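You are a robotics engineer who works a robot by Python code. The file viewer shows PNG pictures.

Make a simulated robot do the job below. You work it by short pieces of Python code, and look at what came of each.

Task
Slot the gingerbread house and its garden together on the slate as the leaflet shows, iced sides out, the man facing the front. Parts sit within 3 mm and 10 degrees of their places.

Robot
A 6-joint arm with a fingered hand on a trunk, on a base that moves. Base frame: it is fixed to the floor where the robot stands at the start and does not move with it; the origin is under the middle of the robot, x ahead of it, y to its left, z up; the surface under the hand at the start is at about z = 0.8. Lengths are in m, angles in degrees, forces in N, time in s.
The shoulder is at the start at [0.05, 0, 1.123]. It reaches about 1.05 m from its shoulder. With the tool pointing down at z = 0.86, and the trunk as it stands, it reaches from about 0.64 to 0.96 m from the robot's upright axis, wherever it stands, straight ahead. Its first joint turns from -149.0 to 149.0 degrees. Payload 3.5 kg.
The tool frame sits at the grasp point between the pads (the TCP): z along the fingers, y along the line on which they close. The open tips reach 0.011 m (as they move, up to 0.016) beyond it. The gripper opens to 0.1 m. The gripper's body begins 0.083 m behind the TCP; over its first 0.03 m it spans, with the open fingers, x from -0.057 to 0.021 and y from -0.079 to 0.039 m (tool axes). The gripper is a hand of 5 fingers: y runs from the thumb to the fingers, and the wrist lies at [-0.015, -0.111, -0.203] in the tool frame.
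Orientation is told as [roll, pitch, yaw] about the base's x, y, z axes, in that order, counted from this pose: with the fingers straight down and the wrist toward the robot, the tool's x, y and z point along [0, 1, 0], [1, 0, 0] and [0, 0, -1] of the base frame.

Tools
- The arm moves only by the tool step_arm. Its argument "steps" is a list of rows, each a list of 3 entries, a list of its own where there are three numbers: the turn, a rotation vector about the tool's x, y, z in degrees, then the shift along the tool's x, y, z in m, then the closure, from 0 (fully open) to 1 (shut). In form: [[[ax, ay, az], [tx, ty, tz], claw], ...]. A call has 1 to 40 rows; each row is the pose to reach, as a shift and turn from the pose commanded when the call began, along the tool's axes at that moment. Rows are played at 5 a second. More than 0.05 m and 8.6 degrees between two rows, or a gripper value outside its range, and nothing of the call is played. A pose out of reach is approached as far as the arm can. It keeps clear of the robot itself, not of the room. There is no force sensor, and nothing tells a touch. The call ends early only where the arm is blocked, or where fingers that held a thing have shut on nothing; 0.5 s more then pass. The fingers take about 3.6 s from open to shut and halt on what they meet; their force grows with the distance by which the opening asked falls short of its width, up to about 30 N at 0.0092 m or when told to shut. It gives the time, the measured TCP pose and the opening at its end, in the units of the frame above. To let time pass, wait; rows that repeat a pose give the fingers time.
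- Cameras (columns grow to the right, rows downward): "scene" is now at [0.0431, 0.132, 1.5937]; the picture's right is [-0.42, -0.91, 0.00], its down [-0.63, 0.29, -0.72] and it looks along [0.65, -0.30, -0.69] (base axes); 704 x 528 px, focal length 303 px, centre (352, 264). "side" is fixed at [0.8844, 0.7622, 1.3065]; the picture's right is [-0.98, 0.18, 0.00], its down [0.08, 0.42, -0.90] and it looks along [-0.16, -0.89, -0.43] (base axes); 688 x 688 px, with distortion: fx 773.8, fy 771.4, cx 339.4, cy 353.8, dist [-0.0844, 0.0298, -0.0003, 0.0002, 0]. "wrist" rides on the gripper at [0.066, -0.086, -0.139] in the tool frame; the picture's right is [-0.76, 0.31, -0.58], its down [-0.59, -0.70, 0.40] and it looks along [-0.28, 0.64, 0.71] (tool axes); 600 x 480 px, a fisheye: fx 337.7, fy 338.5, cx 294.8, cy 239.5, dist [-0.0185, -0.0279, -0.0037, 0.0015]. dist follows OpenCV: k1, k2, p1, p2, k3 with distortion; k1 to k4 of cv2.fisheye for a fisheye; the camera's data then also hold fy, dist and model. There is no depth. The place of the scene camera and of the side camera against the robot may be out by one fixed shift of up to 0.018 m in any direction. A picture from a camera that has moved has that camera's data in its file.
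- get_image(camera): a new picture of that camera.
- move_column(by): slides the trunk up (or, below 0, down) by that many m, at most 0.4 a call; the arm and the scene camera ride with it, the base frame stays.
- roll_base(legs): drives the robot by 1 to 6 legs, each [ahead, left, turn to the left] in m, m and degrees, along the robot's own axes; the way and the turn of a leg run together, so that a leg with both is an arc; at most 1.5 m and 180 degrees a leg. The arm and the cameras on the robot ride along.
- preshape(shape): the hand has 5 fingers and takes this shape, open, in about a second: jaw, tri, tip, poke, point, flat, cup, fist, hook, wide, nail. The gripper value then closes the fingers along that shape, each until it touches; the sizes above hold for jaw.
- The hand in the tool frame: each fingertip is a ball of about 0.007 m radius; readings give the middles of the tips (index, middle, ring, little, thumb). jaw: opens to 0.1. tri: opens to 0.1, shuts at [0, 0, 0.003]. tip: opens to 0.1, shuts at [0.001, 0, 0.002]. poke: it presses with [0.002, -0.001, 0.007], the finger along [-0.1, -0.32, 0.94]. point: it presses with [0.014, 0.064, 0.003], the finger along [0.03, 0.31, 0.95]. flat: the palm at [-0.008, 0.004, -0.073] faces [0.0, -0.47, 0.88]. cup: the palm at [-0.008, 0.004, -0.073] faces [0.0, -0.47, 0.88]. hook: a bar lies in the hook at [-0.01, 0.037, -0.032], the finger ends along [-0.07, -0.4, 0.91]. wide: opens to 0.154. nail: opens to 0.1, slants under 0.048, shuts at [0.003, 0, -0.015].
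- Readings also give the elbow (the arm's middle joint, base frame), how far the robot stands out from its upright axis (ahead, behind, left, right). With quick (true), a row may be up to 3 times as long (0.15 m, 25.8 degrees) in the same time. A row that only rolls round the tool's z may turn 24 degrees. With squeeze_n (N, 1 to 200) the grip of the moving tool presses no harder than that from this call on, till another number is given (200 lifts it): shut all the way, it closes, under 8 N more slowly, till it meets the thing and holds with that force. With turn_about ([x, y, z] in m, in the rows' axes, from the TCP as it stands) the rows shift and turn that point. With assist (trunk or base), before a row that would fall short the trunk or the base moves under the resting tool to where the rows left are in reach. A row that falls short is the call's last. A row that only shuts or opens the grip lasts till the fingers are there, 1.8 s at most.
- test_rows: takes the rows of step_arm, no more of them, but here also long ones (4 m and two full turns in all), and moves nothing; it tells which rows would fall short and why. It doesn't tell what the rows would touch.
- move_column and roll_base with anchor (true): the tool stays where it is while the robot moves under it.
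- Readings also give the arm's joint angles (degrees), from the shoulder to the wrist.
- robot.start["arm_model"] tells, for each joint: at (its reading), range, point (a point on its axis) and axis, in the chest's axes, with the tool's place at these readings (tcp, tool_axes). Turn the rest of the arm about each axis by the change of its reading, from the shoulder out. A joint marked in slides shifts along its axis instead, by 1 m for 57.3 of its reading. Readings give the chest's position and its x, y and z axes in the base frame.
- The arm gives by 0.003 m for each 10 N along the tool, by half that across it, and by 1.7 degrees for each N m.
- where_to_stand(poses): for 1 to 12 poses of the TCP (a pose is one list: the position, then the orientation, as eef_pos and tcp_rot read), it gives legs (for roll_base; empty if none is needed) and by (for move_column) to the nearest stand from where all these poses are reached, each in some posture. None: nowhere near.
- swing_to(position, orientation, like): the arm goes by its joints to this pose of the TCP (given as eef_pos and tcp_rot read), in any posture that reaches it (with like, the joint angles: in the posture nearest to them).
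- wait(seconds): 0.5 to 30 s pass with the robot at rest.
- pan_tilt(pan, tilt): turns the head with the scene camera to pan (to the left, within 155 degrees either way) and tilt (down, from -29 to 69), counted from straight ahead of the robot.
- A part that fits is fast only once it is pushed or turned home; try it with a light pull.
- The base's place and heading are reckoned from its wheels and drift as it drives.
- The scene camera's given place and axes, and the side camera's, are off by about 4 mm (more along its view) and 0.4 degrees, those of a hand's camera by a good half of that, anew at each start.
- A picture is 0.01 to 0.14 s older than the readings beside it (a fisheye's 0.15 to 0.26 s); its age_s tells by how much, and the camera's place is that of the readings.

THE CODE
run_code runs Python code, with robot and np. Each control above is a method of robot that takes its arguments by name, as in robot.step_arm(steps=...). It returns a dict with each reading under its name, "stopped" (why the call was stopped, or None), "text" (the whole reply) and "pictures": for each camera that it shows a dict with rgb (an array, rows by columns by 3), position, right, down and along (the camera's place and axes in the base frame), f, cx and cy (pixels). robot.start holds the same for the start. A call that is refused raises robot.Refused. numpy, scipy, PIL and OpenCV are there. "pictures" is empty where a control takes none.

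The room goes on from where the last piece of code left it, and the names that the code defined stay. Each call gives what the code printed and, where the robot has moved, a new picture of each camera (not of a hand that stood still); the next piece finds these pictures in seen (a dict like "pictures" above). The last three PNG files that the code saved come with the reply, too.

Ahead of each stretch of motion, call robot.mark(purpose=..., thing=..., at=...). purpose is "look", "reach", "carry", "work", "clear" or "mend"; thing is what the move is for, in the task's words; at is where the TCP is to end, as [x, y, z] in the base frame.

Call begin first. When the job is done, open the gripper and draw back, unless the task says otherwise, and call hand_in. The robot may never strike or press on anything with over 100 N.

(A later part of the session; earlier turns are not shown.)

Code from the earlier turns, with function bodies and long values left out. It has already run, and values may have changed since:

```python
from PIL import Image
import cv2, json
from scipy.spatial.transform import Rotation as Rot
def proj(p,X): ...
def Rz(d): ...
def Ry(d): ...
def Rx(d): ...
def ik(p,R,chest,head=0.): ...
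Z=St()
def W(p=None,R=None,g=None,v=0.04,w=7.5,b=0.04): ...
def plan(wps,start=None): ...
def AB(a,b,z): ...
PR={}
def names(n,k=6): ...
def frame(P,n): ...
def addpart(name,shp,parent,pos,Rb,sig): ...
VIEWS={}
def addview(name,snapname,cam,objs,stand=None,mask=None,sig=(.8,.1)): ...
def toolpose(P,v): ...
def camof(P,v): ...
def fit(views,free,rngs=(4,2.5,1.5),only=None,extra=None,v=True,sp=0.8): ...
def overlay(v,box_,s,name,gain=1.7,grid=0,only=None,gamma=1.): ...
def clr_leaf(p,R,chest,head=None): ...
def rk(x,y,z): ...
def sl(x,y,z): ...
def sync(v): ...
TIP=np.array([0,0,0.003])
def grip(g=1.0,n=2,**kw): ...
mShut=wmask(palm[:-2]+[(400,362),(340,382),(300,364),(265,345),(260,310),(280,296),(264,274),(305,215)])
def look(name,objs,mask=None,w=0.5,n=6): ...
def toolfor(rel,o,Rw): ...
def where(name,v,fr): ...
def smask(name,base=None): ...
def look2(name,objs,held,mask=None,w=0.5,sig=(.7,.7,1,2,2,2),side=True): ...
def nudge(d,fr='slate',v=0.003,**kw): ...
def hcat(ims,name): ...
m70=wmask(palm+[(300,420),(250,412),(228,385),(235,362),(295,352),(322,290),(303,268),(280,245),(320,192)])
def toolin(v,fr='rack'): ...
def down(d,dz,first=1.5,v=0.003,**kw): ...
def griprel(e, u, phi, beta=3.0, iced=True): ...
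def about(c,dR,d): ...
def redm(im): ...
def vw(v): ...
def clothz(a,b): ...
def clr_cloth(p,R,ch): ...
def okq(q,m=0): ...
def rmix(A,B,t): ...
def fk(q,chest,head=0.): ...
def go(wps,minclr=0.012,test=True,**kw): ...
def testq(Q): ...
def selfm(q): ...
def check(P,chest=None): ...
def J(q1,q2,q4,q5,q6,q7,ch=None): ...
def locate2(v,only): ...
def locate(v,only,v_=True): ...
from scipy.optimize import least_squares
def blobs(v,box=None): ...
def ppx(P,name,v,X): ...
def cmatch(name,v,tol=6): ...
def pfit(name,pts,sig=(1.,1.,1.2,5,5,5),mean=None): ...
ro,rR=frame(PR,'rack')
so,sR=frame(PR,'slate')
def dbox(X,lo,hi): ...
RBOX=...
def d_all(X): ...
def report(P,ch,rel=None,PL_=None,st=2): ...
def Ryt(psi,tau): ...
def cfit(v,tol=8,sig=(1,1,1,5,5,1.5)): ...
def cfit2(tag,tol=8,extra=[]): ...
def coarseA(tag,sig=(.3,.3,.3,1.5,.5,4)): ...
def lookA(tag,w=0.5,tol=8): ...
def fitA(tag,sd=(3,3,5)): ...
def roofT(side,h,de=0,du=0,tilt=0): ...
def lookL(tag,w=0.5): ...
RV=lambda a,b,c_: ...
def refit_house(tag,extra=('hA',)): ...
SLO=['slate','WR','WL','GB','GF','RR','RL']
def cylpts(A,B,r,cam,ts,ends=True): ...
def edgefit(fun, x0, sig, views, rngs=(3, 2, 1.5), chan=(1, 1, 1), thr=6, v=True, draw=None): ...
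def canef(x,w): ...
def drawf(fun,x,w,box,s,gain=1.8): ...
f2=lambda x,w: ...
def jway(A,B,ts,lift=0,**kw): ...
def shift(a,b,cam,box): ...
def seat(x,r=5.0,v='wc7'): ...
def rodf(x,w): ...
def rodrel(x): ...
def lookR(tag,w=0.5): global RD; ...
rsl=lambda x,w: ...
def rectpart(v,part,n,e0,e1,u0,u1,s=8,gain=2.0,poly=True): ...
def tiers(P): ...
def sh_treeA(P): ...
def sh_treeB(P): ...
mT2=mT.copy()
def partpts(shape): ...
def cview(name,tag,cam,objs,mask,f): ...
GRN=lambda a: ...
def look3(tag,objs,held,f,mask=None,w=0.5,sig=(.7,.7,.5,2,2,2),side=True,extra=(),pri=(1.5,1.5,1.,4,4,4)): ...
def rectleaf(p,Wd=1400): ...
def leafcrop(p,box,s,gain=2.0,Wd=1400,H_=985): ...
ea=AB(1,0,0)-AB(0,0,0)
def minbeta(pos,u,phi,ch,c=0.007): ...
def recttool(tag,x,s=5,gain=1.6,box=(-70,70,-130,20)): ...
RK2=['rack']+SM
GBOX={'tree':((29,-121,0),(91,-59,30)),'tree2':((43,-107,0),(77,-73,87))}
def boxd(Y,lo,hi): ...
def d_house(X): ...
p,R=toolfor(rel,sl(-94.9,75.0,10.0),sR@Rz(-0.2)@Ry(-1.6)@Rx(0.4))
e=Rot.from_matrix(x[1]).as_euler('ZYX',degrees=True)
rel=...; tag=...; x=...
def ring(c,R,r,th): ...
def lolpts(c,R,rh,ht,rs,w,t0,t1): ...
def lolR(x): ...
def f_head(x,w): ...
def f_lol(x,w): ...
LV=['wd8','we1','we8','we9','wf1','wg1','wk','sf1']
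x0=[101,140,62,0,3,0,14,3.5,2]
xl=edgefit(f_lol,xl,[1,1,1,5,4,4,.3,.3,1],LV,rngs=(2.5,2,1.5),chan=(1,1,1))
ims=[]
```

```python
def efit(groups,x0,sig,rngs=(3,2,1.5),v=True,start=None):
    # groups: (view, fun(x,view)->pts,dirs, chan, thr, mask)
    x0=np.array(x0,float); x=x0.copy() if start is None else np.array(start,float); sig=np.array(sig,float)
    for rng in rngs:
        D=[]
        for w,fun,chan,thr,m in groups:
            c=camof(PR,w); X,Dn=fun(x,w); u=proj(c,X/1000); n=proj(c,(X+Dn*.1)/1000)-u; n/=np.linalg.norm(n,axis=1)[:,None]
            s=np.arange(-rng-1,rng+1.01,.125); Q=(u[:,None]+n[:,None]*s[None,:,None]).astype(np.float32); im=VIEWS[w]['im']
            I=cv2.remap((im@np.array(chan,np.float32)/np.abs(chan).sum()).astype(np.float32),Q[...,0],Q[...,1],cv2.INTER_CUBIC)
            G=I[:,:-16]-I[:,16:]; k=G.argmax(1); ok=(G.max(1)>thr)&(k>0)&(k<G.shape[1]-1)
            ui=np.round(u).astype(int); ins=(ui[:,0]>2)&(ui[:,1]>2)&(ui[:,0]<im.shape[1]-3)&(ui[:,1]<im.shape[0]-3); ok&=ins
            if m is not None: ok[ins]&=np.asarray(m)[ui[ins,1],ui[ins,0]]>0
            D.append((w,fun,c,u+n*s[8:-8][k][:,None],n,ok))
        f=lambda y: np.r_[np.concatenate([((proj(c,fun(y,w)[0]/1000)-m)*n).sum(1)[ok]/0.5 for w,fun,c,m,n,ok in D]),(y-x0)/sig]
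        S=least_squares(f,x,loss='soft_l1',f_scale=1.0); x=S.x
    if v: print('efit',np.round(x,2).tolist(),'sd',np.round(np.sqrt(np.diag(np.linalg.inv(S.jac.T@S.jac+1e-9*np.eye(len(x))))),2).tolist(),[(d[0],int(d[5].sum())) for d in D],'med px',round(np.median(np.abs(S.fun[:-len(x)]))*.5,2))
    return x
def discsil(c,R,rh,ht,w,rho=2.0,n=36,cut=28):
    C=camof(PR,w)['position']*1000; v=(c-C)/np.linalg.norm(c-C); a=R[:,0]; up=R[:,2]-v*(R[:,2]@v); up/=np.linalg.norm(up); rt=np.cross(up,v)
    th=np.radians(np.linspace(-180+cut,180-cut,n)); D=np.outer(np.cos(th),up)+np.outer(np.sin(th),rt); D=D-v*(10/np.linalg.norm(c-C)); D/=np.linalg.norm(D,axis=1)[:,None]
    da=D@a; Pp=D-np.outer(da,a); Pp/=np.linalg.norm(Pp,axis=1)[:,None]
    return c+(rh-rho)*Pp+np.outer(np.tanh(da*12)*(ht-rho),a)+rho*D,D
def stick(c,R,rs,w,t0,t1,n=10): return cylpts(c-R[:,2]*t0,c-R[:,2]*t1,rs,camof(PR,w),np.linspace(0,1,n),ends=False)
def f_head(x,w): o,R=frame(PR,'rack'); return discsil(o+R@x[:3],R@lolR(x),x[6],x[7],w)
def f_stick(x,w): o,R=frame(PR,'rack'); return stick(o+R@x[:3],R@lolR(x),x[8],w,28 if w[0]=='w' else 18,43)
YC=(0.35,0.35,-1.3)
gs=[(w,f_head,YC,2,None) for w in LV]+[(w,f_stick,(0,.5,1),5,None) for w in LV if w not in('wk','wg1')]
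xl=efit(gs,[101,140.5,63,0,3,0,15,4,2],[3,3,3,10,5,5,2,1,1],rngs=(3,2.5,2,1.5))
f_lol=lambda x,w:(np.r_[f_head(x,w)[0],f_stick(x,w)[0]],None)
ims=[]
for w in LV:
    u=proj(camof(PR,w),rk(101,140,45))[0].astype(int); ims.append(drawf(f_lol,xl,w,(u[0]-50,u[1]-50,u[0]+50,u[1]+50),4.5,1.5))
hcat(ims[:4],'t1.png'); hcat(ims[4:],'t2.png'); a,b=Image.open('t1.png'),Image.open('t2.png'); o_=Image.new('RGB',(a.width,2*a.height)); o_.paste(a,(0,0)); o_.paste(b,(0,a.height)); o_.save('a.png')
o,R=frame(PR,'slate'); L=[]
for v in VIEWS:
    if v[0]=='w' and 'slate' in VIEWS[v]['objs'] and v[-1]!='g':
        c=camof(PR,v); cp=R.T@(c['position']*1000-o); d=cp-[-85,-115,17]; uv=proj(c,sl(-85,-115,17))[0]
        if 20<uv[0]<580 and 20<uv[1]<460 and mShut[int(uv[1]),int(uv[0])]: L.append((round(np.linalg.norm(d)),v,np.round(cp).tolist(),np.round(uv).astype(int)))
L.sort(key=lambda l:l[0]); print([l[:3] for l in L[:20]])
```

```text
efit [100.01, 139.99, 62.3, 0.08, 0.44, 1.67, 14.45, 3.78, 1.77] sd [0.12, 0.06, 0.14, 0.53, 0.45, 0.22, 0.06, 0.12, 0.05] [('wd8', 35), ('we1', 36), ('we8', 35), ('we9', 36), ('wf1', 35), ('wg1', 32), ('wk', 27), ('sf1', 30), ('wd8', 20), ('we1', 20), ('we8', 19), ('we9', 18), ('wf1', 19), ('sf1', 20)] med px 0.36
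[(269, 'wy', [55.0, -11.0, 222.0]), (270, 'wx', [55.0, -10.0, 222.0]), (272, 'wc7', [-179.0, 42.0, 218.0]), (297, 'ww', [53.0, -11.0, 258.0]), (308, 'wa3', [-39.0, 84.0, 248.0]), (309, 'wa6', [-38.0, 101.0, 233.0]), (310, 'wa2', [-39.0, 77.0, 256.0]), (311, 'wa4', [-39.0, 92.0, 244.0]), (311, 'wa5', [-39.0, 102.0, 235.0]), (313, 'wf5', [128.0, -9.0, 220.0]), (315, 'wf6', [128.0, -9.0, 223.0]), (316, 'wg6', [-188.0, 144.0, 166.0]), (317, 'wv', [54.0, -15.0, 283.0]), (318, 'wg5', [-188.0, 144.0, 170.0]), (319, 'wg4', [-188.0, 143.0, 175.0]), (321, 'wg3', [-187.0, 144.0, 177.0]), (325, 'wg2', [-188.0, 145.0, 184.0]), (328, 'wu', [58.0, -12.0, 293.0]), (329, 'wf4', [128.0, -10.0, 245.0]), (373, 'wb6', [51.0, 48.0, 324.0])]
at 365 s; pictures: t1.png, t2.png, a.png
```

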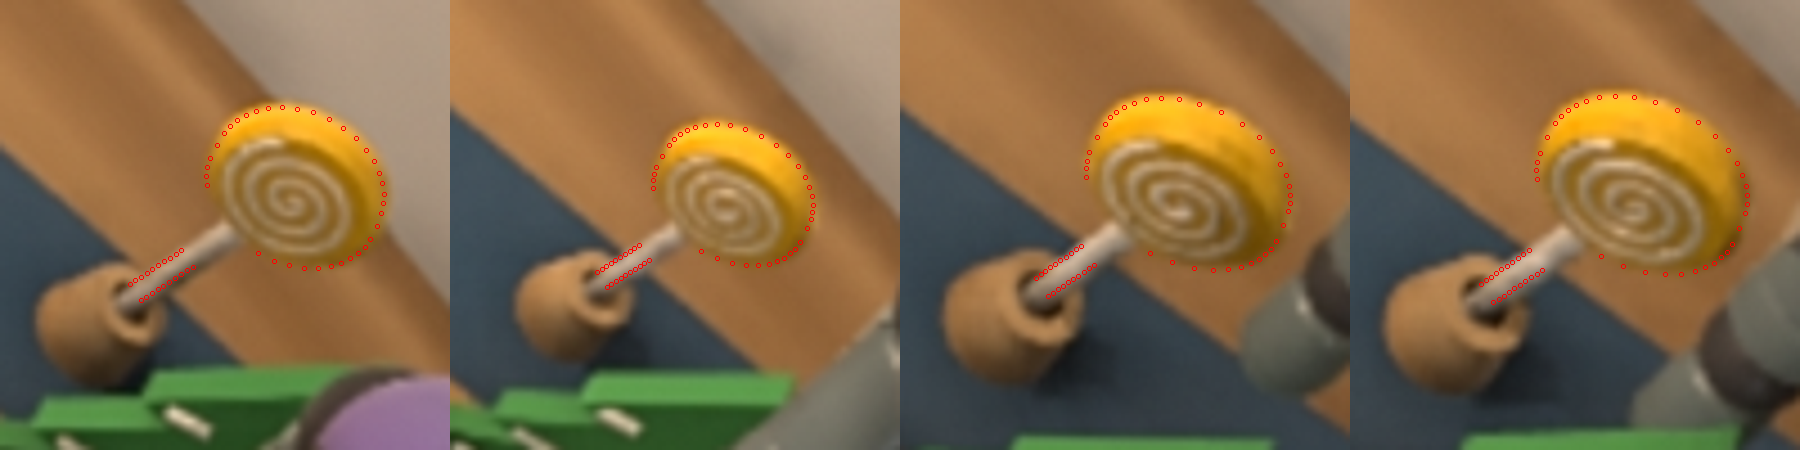

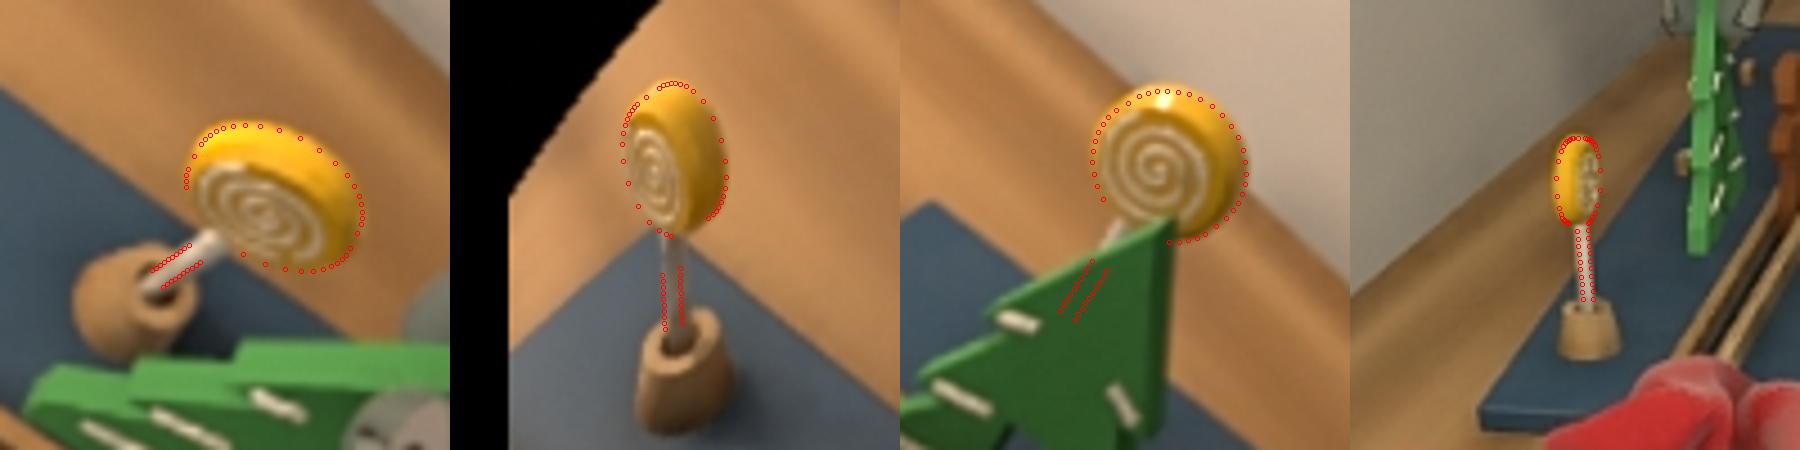

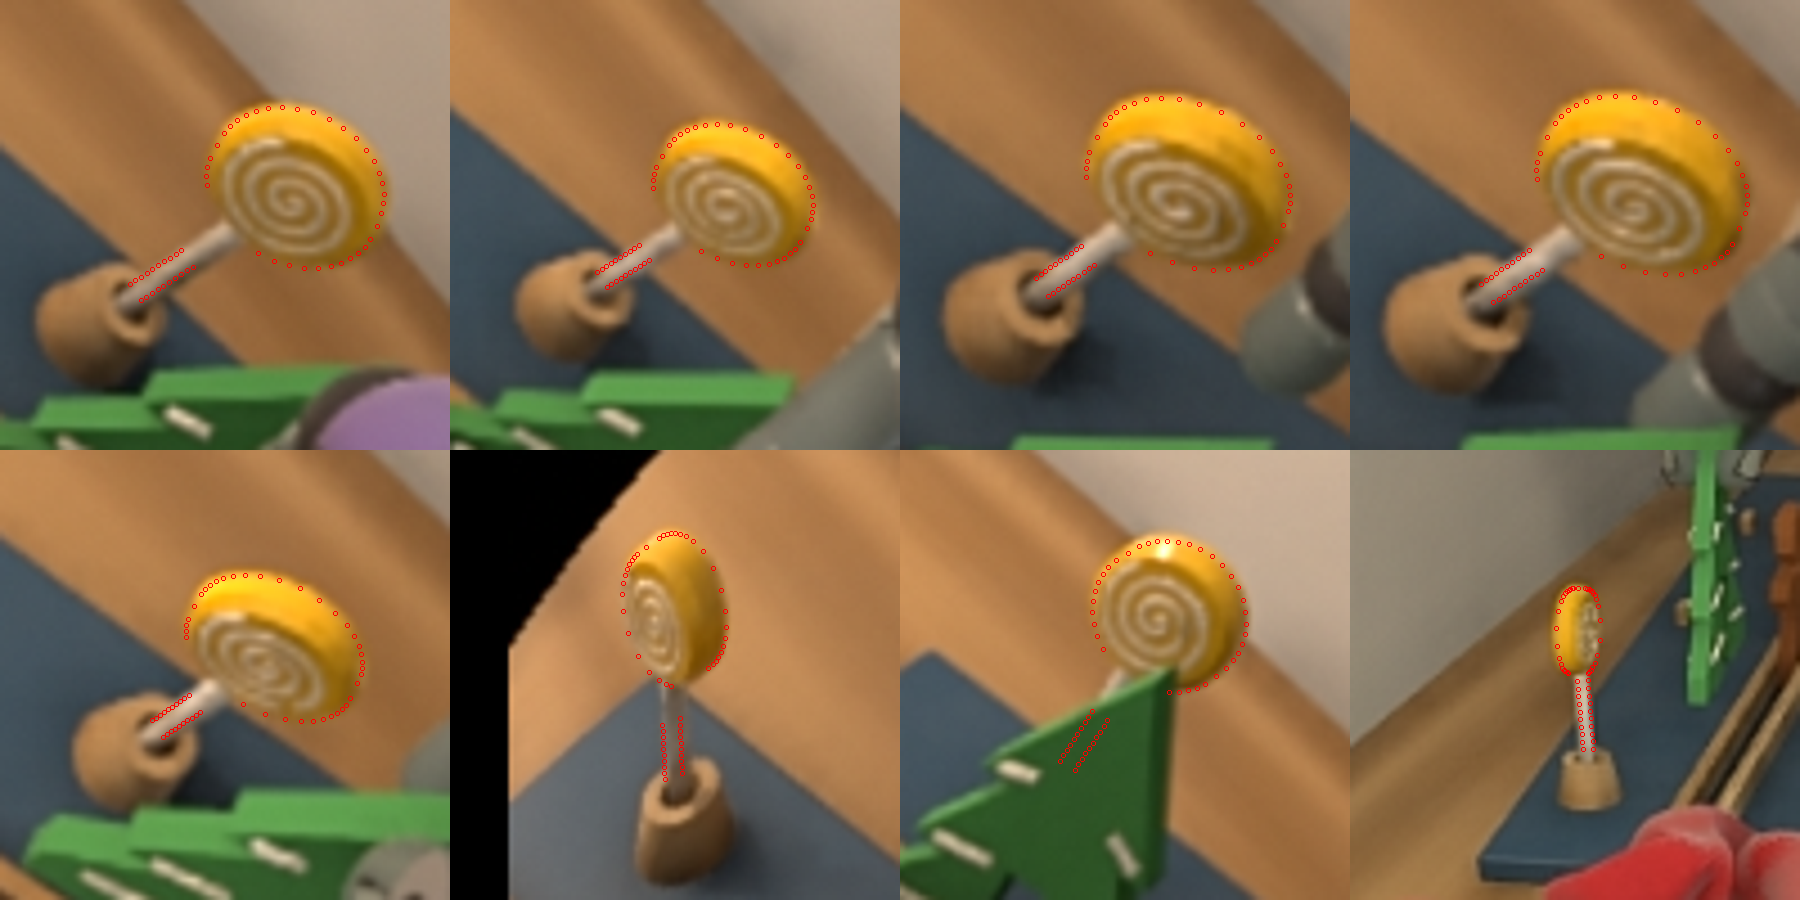

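```python
def f_hole(x,w):
    o,R=frame(PR,'slate'); th=np.radians(np.arange(0,360,20.)); d=np.c_[np.cos(th),np.sin(th),0*th]; return o+(x[:3]+x[3]*d)@R.T,d@R.T
def f_cone(x,w):
    o,R=frame(PR,'slate'); C=R.T@(camof(PR,w)['position']*1000-o); a=np.arctan2(*(x[:3]-C)[[1,0]]); th=a+np.radians(np.arange(-70,71,14.)); d=np.c_[np.cos(th),np.sin(th),0*th]
    return o+np.r_[x[:3]+x[4]*d,[x[0],x[1],0]-x[5]*d]@R.T,np.r_[d,-d]@R.T
SV=['wy','wc7','wa3','wf5','wg6','wg2','wf4','se7']
xs=efit([(w,f_hole,(-1,-1,-1),5,None) for w in SV[:-1]]+[(w,f_cone,(1,1,1),5,None) for w in SV],[-85,-115,17,3.7,6.5,9.5],[2,2,2,1,1,1],rngs=(2,1.5,1.2))
fs_=lambda x,w:(np.r_[f_hole(x,w)[0],f_cone(x,w)[0]],None); ims=[]
for w in SV:
    u=proj(camof(PR,w),sl(-85,-115,9))[0].astype(int); ims.append(drawf(fs_,xs,w,(u[0]-20,u[1]-20,u[0]+20,u[1]+20),6,1.3))
hcat(ims,'a.png')
for da in (-0.12,-0.13,-0.14):
  ch=Z.chest+da*ea
  for phi in (18,22):
    relL=griprel(0,63,phi,1,iced=False); pG,RG=toolfor(relL,rk(100,140,0),rR)
    print(da,phi,'pick clr',round(clr_leaf(pG,RG,Z.chest),4),[np.round(ik(*toolfor(relL,sl(-85,-115,dz),sR),ch,Z.head)[[1,3]],1) for dz in (0,25,60)],'man',minbeta((55,20),55,0,ch),np.round(ik(*toolfor(griprel(0,55,0,1,iced=False),sl(-40,-65,0),sR@Rz(180)),ch,Z.head),1))
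```

```text
efit [-85.11, -114.9, 16.38, 4.15, 8.06, 10.25] sd [0.05, 0.07, 0.11, 0.06, 0.09, 0.08] [('wy', 18), ('wc7', 17), ('wa3', 18), ('wf5', 18), ('wg6', 18), ('wg2', 17), ('wf4', 15), ('wy', 22), ('wc7', 22), ('wa3', 22), ('wf5', 22), ('wg6', 16), ('wg2', 15), ('wf4', 22), ('se7', 22)] med px 0.23
-0.12 18 pick clr 0.0137 [array([73.4,  0.2]), array([76.3, -0.2]), array([80.4, -0.6])] man (3, np.float64(16.9)) [  -4.7   78.3    0.    12.1   18.8 -109.1 -147.5]
-0.12 22 pick clr 0.0105 [array([73.3,  0.8]), array([76.1,  0.5]), array([80.2,  0.1])] man (3, np.float64(16.9)) [  -4.7   78.3    0.    12.1   18.8 -109.1 -147.5]
-0.13 18 pick clr 0.0137 [array([73.7,  0.6]), array([76.5,  0.2]), array([80.6, -0.2])] man (4, np.float64(17.6)) [  -4.3   78.4    0.    12.6   18.6 -109.4 -147.9]
-0.13 22 pick clr 0.0105 [array([73.5,  1.2]), array([76.3,  0.9]), array([80.3,  0.5])] man (4, np.float64(17.6)) [  -4.3   78.4    0.    12.6   18.6 -109.4 -147.9]
-0.14 18 pick clr 0.0137 [array([73.9,  1. ]), array([76.7,  0.6]), array([80.7,  0.3])] man (4, np.float64(18.2)) [  -3.9   78.6    0.    13.1   18.4 -109.7 -148.2]
-0.14 22 pick clr 0.0105 [array([73.8,  1.6]), array([76.5,  1.3]), array([80.5,  0.9])] man (4, np.float64(18.2)) [  -3.9   78.6    0.    13.1   18.4 -109.7 -148.2]
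at 365 s; pictures: a.png
```

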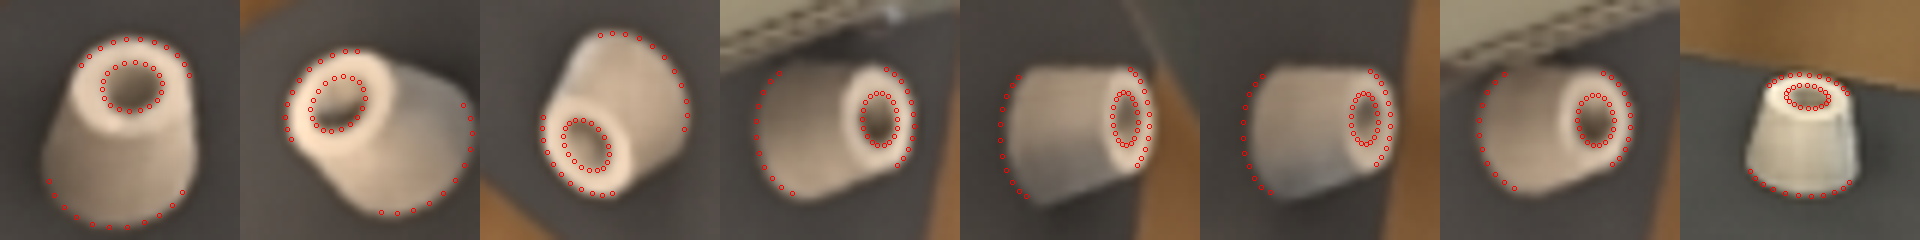

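```python
GBOX['fence']=((-99,30,0),(-91,120,35))
relL=griprel(0,64,22,1,iced=False); pG,RG=toolfor(relL,rk(100,140,0),rR); pA=pG-RG[:,2]*0.008-rR[:,0]*0.001
wps=[W(Z.p+sR@np.array([0,0,20])/1000,g=0.76,v=0.012,b=0.008),W(sl(-120,75,95),v=0.03,b=0.03),W(sl(-112,72,165),v=0.035,b=0.045),W(sl(30,25,170),R=rmix(Z.R,RG,0.3),g=0.72,v=0.045,b=0.08),W(AB(0.86,0.2,0.965),R=rmix(Z.R,RG,0.8),v=0.045,b=0.1),W(pA-RG[:,2]*0.045,RG,v=0.035,b=0.03),W(pA,g=0.72,v=0.012)]
P=plan(wps,(Z.p,Z.R,0.8)); check(P); report(P,Z.chest)
```

```text
rows 26 ok True qmin [-44.2  71.    0.    0.6 -40.3 -73.9   8.6] qmax [ 14.3  86.3   0.   10.8 -27.2 -44.2  85.6] leaf clr 0.016 at 25 self 46.1
[0.521 0.472 0.843] [-43.  71.   0.   2. -40. -63.  86.] part  hand ('house', 2)
[0.519 0.472 0.864] [-43.  73.   0.   2. -40. -65.  84.] part  hand ('house', 8)
[0.504 0.472 0.917] [-44.  79.   0.   1. -38. -70.  82.] part  hand ('house', 37)
[0.536 0.459 0.975] [-40.  86.   0.   1. -37. -74.  73.] part  hand ('house', 48)
[0.618 0.426 0.979] [-31.  86.   0.   2. -36. -71.  61.] part  hand ('house', 52)
[0.691 0.375 0.977] [-22.  86.   0.   3. -34. -67.  50.] part  hand ('house', 78)
[0.753 0.311 0.973] [-13.  86.   0.   3. -33. -62.  39.] part  hand ('house', 88)
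[0.814 0.248 0.968] [ -4.  85.   0.   4. -31. -58.  29.] part  hand ('leaf', 86)
[0.871 0.192 0.958] [  3.  84.   0.   6. -29. -55.  21.] part  hand ('leaf', 66)
[0.922 0.143 0.943] [  8.  83.   0.   8. -28. -51.  14.] part  hand ('leaf', 56)
[0.963 0.104 0.925] [ 12.  82.   0.  10. -27. -48.   9.] part  hand ('lolly', 33)
[0.973 0.088 0.902] [ 14.  80.   0.  11. -27. -46.   9.] part  hand ('lolly', 7)
[0.974 0.081 0.885] [ 14.  78.   0.  11. -28. -44.   9.] part  hand ('lolly', 0)
[0.974 0.08  0.883] [ 14.  78.   0.  11. -28. -44.   9.] part  hand ('lolly', 0)
at 365 s; pictures: none, as the robot has not moved
```

```python
robot.mark(purpose='clear',thing='fence',at=sl(-120,75,95).tolist())
grip(0.8,1)
robot.mark(purpose='reach',thing='lollipop',at=pG.tolist())
go(wps)
look('g7',RK2,m70)
addview('sg7','g7','side',SLO,None,smask('g7'))
addpart('FE','fence','slate',(-95,75,0),np.eye(3),(1,1,1,1,3,1)); SLO.append('FE')
addview('sg7','g7','side',SLO,None,smask('g7')); fit(['sg7'],names('FE_'),rngs=(1.5,1.2),only=['FE']); where('FE','wg7','slate')
xl2=efit([('wg7',f_head,YC,2,mT2),('wg7',f_stick,(0,.5,1),5,mT2)],xl,[1,1,.3,2,1,1,.01,.01,.01],rngs=(2.5,2,1.5))
toolin('wg7')
drawf(f_lol,xl2,'wg7',(170,200,370,400),4.5,1.6).save('a.png')
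overlay('sg7',(410,480,510,615),6,'b.png',gain=1.3)
```

```text
t 366.7 stopped None pos [0.6731, 0.2044, 0.8399] [-0.4, -0.9, -27.4] gap 0.0208 q [-42.0, 70.5, 0.0, 2.2, -40.5, -62.2, 85.9] chest [0.1493, -0.0802, 1.2138] err mm [ 1.8 -3.4 -0.5] deg [ 0.13 -0.22 -0.05]
[[0.0001, 0.021, 0.0038], [-0.0094, -0.0132, -0.0344], [-0.0248, -0.0167, -0.0427], [-0.0329, -0.0162, -0.0519], [-0.0004, -0.0173, 0.0022]]
rows 26 ok True qmin [-44.2  71.    0.    0.6 -40.3 -73.9   8.6] qmax [ 14.3  86.3   0.   10.8 -27.2 -44.2  85.6] leaf clr 0.016 at 25 self 46.1
t 373.0 stopped None pos [0.9189, -0.3432, 0.8792] [-21.5, 0.8, -17.0] gap 0.0284 q [14.9, 78.0, 0.0, 10.9, -26.8, -43.5, 8.3] chest [0.1504, -0.0818, 1.2143] err mm [ 2.2 -3.8 -3.6] deg [ 0.44 -0.27  0.01]
gap 0.0284 [[-0.0002, 0.02, 0.0041], [-0.0089, -0.0115, -0.0315], [0.0, -0.0218, 0.0032]]
coarse 0.60 -> 0.77 [-0.6  2.3 -1.3]
wg7 rack 471/487 0.15
vg7_0=-1.62(0.16)  vg7_1=2.54(0.12)  vg7_2=-1.11(0.27)  vg7_3=-0.05(0.06)  vg7_4=-0.02(0.11)  vg7_5=-0.13(0.04)
sg7 FE 86/98 0.23
FE in slate [-95.12  75.38  -0.52] yaw,pitch,roll [-0.39 -0.07  0.13]
efit [100.0, 139.77, 62.33, -0.82, -0.28, 1.71, 14.45, 3.78, 1.78] sd [0.27, 0.31, 0.28, 1.27, 0.54, 0.78, 0.01, 0.01, 0.01] [('wg7', 18), ('wg7', 20)] med px 0.45
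tip mid in rack [ 99.8 143.   66.6] E [-21.6   0.9  -0.4] tips [[119.8, 142.3, 65.4], [88.9, 147.5, 102.2], [83.1, 136.8, 116.5], [85.8, 131.9, 128.4], [78.0, 143.1, 66.8]]
at 374 s; pictures: scene, wrist, side, a.png, b.png
```

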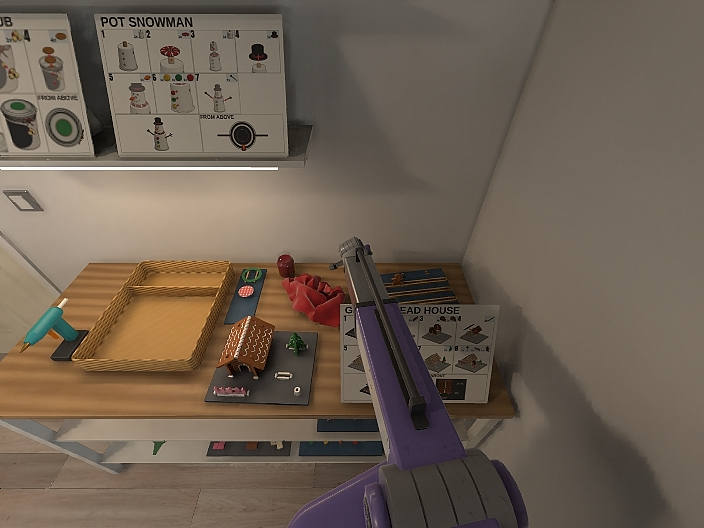

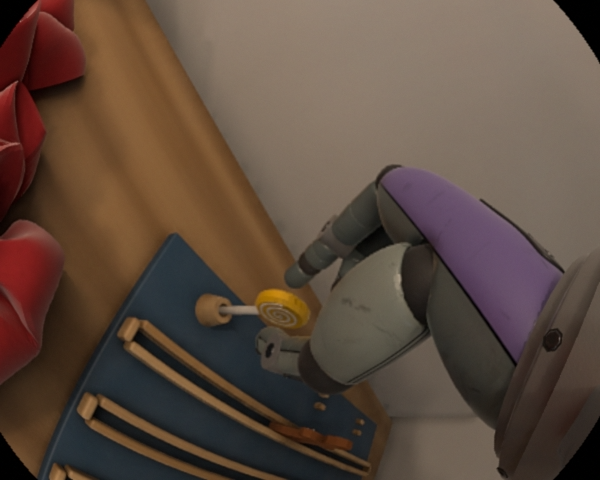

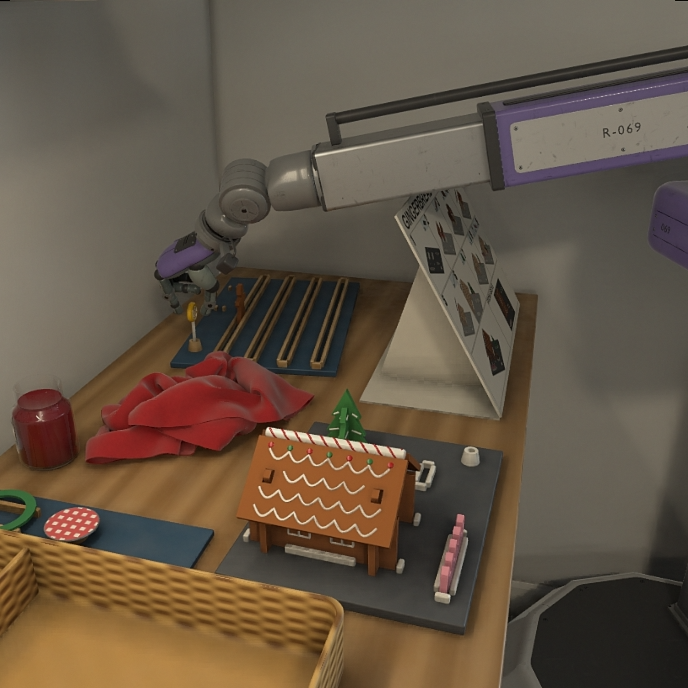

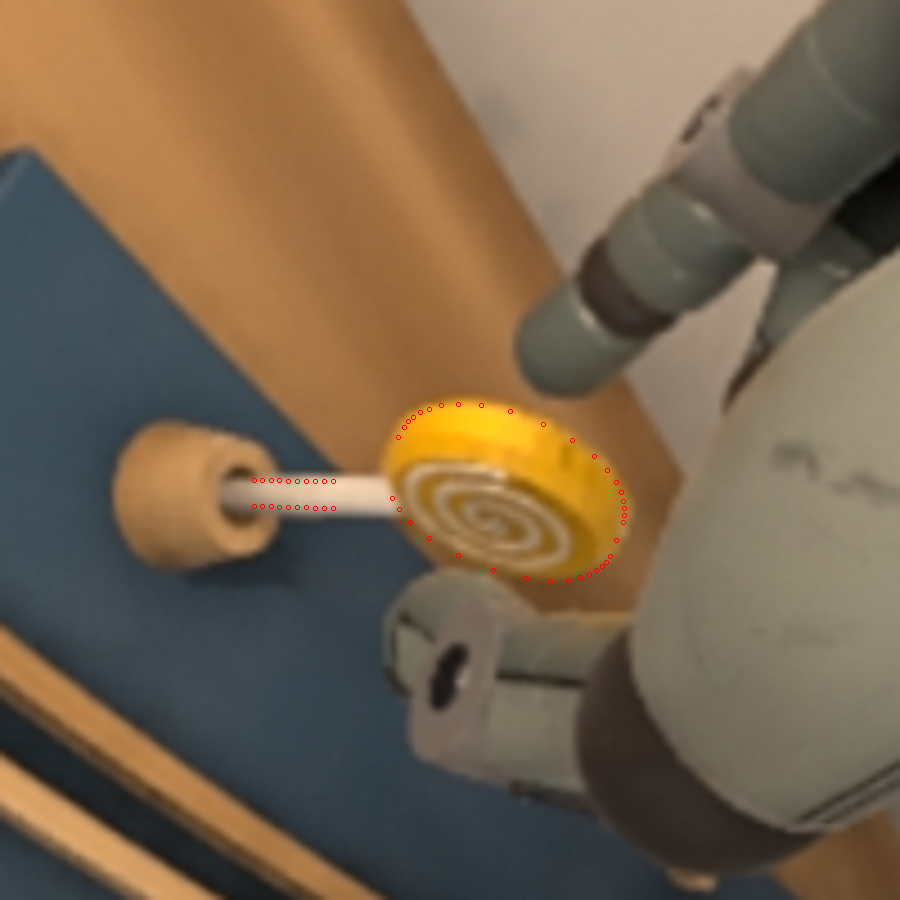

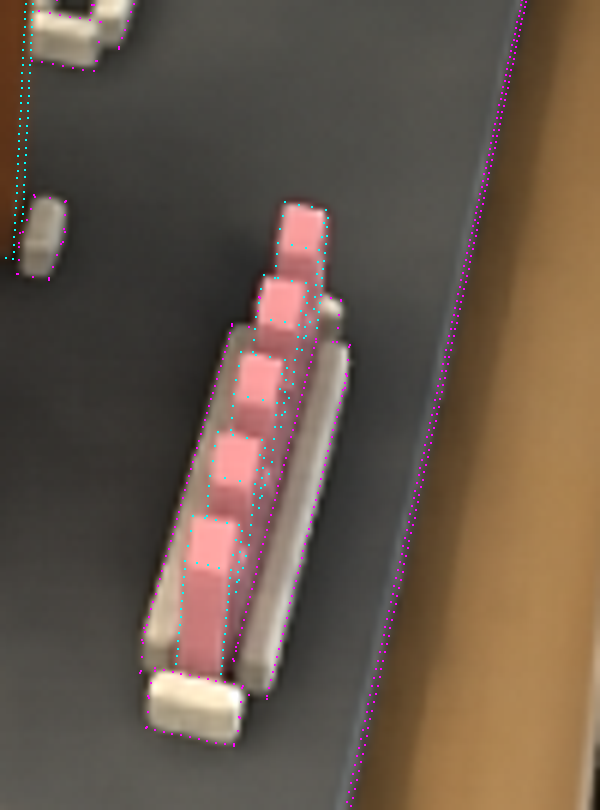

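```python
sync('wg7'); c=rR.T@((Z.p+Z.R@TIP)*1000-ro)
go([W(Z.p+rR@(np.array([98.7,139.5,63.5])-c)/1000,g=0.85,v=0.002)],minclr=0.006)
grip(1.0,2,squeeze_n=8)
look('g8',RK2,mT2,w=0); toolin('wg8'); addview('sg8','g8','side',RK2,None,smask('g8'))
def f_stick(x,w): o,R=frame(PR,'rack'); return stick(o+R@x[:3],R@lolR(x),x[8],w,22 if w[0]=='w' else 18,42)
xl3=efit([('wg8',f_head,YC,2,mT2),('wg8',f_stick,(0,.5,1),5,mT2),('sg8',f_stick,(0,.5,1),5,None)],xl,[2,2,.5,4,3,3,.01,.01,.3],rngs=(4,3,2,1.5))
hcat([drawf(f_lol,xl3,'wg8',(170,230,350,380),5,1.6),drawf(f_lol,xl3,'sg8',(160,280,230,360),9,1.6)],'a.png')
```

```text
sync [ 0.64 -0.21 -4.78] [ 0.35 -0.18 -0.04]
rows 5 ok True qmin [ 14.3  77.6   0.   10.8 -27.4 -43.6   8.9] qmax [ 14.6  77.8   0.   10.8 -27.4 -43.3   9.1] leaf clr 0.011 at 4 self 76.4
t 375.5 stopped None pos [0.9165, -0.3457, 0.8754] [-21.5, 0.8, -17.0] gap 0.0208 q [15.3, 77.7, 0.0, 10.9, -26.7, -43.1, 8.0] chest [0.1504, -0.0818, 1.2143] err mm [ 1.2 -3.1  0.6] deg [ 0.09 -0.09  0.04]
t 377.5 stopped None pos [0.9165, -0.3457, 0.8753] [-21.5, 0.8, -17.0] gap 0.0061 q [15.3, 77.7, 0.0, 10.9, -26.7, -43.1, 8.1] chest [0.1504, -0.0818, 1.2143] err mm [ 1.2 -3.1  0.5] deg [ 0.09 -0.09  0.04]
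[[0.002, 0.0109, 0.0029], [-0.0083, -0.0128, -0.0368], [-0.0228, -0.0205, -0.0501], [-0.0304, -0.0181, -0.0596], [0.0015, -0.0069, 0.0034]]
gap 0.0061 [[0.002, 0.0109, 0.0029], [-0.0083, -0.0128, -0.0368], [0.0015, -0.0069, 0.0034]]
coarse 0.68 -> 0.77 [-0.1  2.1 -1.2]
wg8 rack 500/513 0.14
vg8_0=-1.07(0.15)  vg8_1=2.21(0.11)  vg8_2=-1.43(0.26)  vg8_3=-0.08(0.06)  vg8_4=-0.01(0.11)  vg8_5=-0.10(0.04)
tip mid in rack [ 98.9 138.6  63.1] E [-21.6   0.9  -0.4] tips [[109.8, 140.5, 62.3], [86.8, 145.7, 103.3], [79.3, 137.1, 121.1], [81.8, 133.6, 132.7], [92.0, 139.9, 62.3]]
efit [102.61, 139.74, 62.1, 4.36, 1.75, 0.42, 14.45, 3.78, 2.43] sd [0.35, 0.42, 0.41, 1.46, 0.65, 1.03, 0.01, 0.01, 0.08] [('wg8', 23), ('wg8', 20), ('sg8', 20)] med px 0.26
at 377 s; pictures: scene, wrist, side, a.png
```

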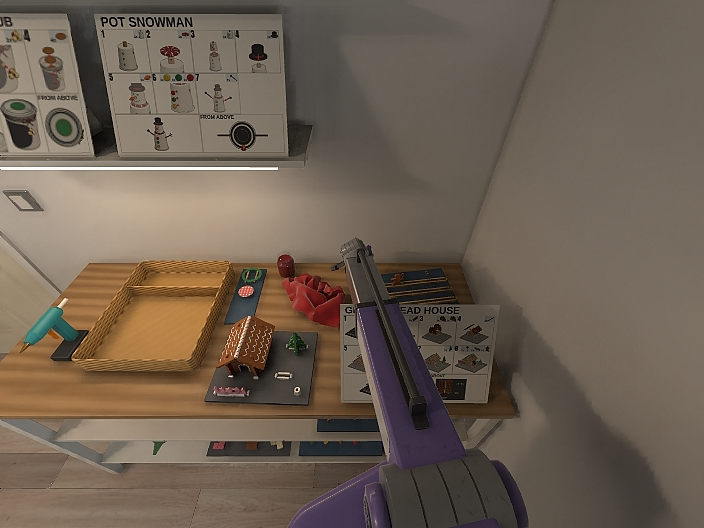

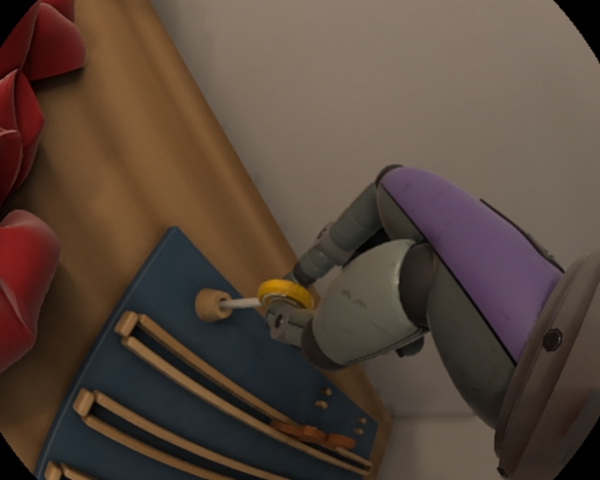

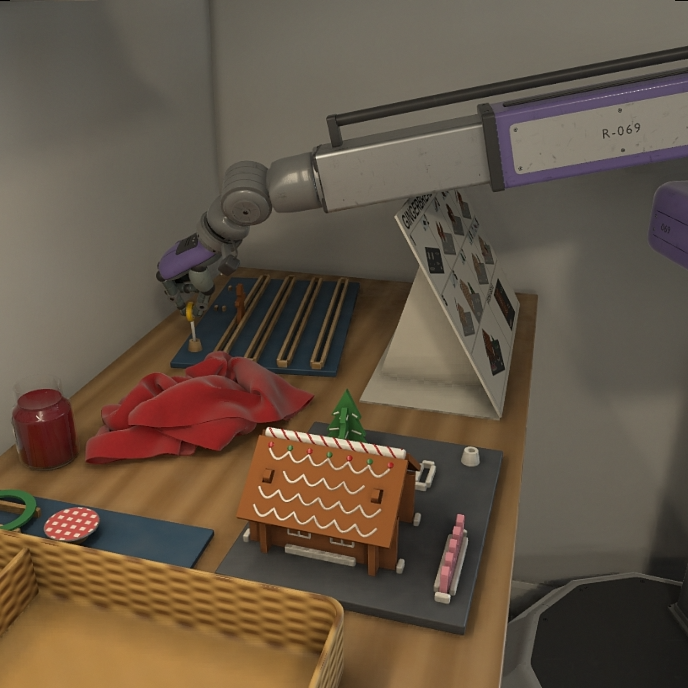

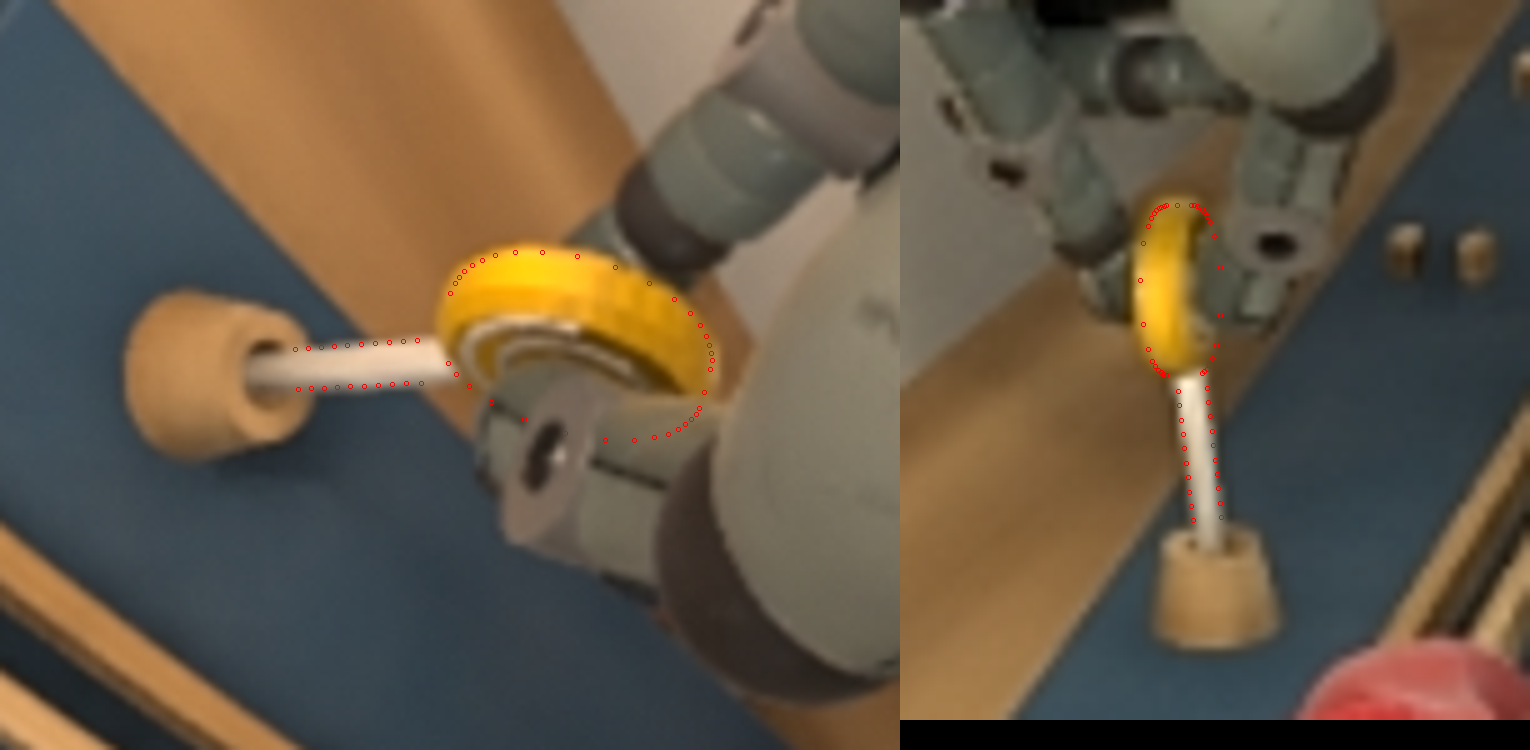

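```python
p8,R8=toolpose(PR,'wg8'); LC0=R8.T@(ro+rR@xl3[:3]-p8); LR0=R8.T@rR; sync('wg8'); RBOX.pop('lolly')
robot.mark(purpose='carry',thing='lollipop',at=(sl(-88,-115,66)).tolist())
go([W(Z.p+rR@np.array([0.3,0,18])/1000,v=0.004,b=0.004),W(Z.p+rR@np.array([-3,3,45])/1000,v=0.015)],minclr=0.006)
look('g9',RK2,mT2); addview('sg9','g9','side',RK2,None,smask('g9'))
def lolw(x,w): p,R=toolpose(PR,'w'+w[1:]); return p+R@x[:3],R@LR0@lolR(x)
def h_head(x,w): return discsil(*lolw(x,w),x[6],x[7],w)
def h_stick(x,w): return stick(*lolw(x,w),x[8],w,22 if w[0]=='w' else 18,x[9]-3,14)
def h_tip(x,w):
    c,R=lolw(x,w); X,D=cylpts(c,c-R[:,2]*x[9],x[8],camof(PR,w),np.array([.5])); return X[-4:],D[-4:]
h_all=lambda x,w:(np.r_[h_head(x,w)[0],h_stick(x,w)[0],h_tip(x,w)[0]],None)
xh=np.r_[LC0,xl3[3:6],15,4,2.2,60]
hcat([drawf(h_all,xh,'wg9',(170,230,350,380),5,1.6),drawf(h_all,xh,'sg9',(160,260,230,360),7.5,1.6)],'a.png')
```

```text
sync [-0.03 -0.88 -0.43] [0.01 0.01 0.  ]
rows 9 ok True qmin [ 14.4  77.6   0.   10.2 -27.3 -46.7   6.8] qmax [ 14.7  81.3   0.   10.8 -25.8 -43.3   8.8] leaf clr 0.011 at 0 self 73.3
t 379.6 stopped None pos [0.9151, -0.3425, 0.9204] [-21.5, 0.8, -17.0] gap 0.0061 q [15.0, 81.5, 0.0, 10.2, -25.2, -46.6, 6.0] chest [0.1503, -0.0818, 1.2143] err mm [ 1.9 -2.7  1. ] deg [ 0.09 -0.1   0.04]
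gap 0.0061 [[0.002, 0.0109, 0.0029], [-0.0081, -0.0154, -0.0478], [-0.0001, -0.0075, 0.0034]]
coarse 0.74 -> 0.80 [-0.1  1.3 -1.2]
wg9 rack 575/606 0.11
vg9_0=-1.20(0.25)  vg9_1=1.71(0.12)  vg9_2=-0.95(0.29)  vg9_3=-0.11(0.07)  vg9_4=0.02(0.11)  vg9_5=-0.10(0.04)
at 380 s; pictures: scene, wrist, side, a.png
```

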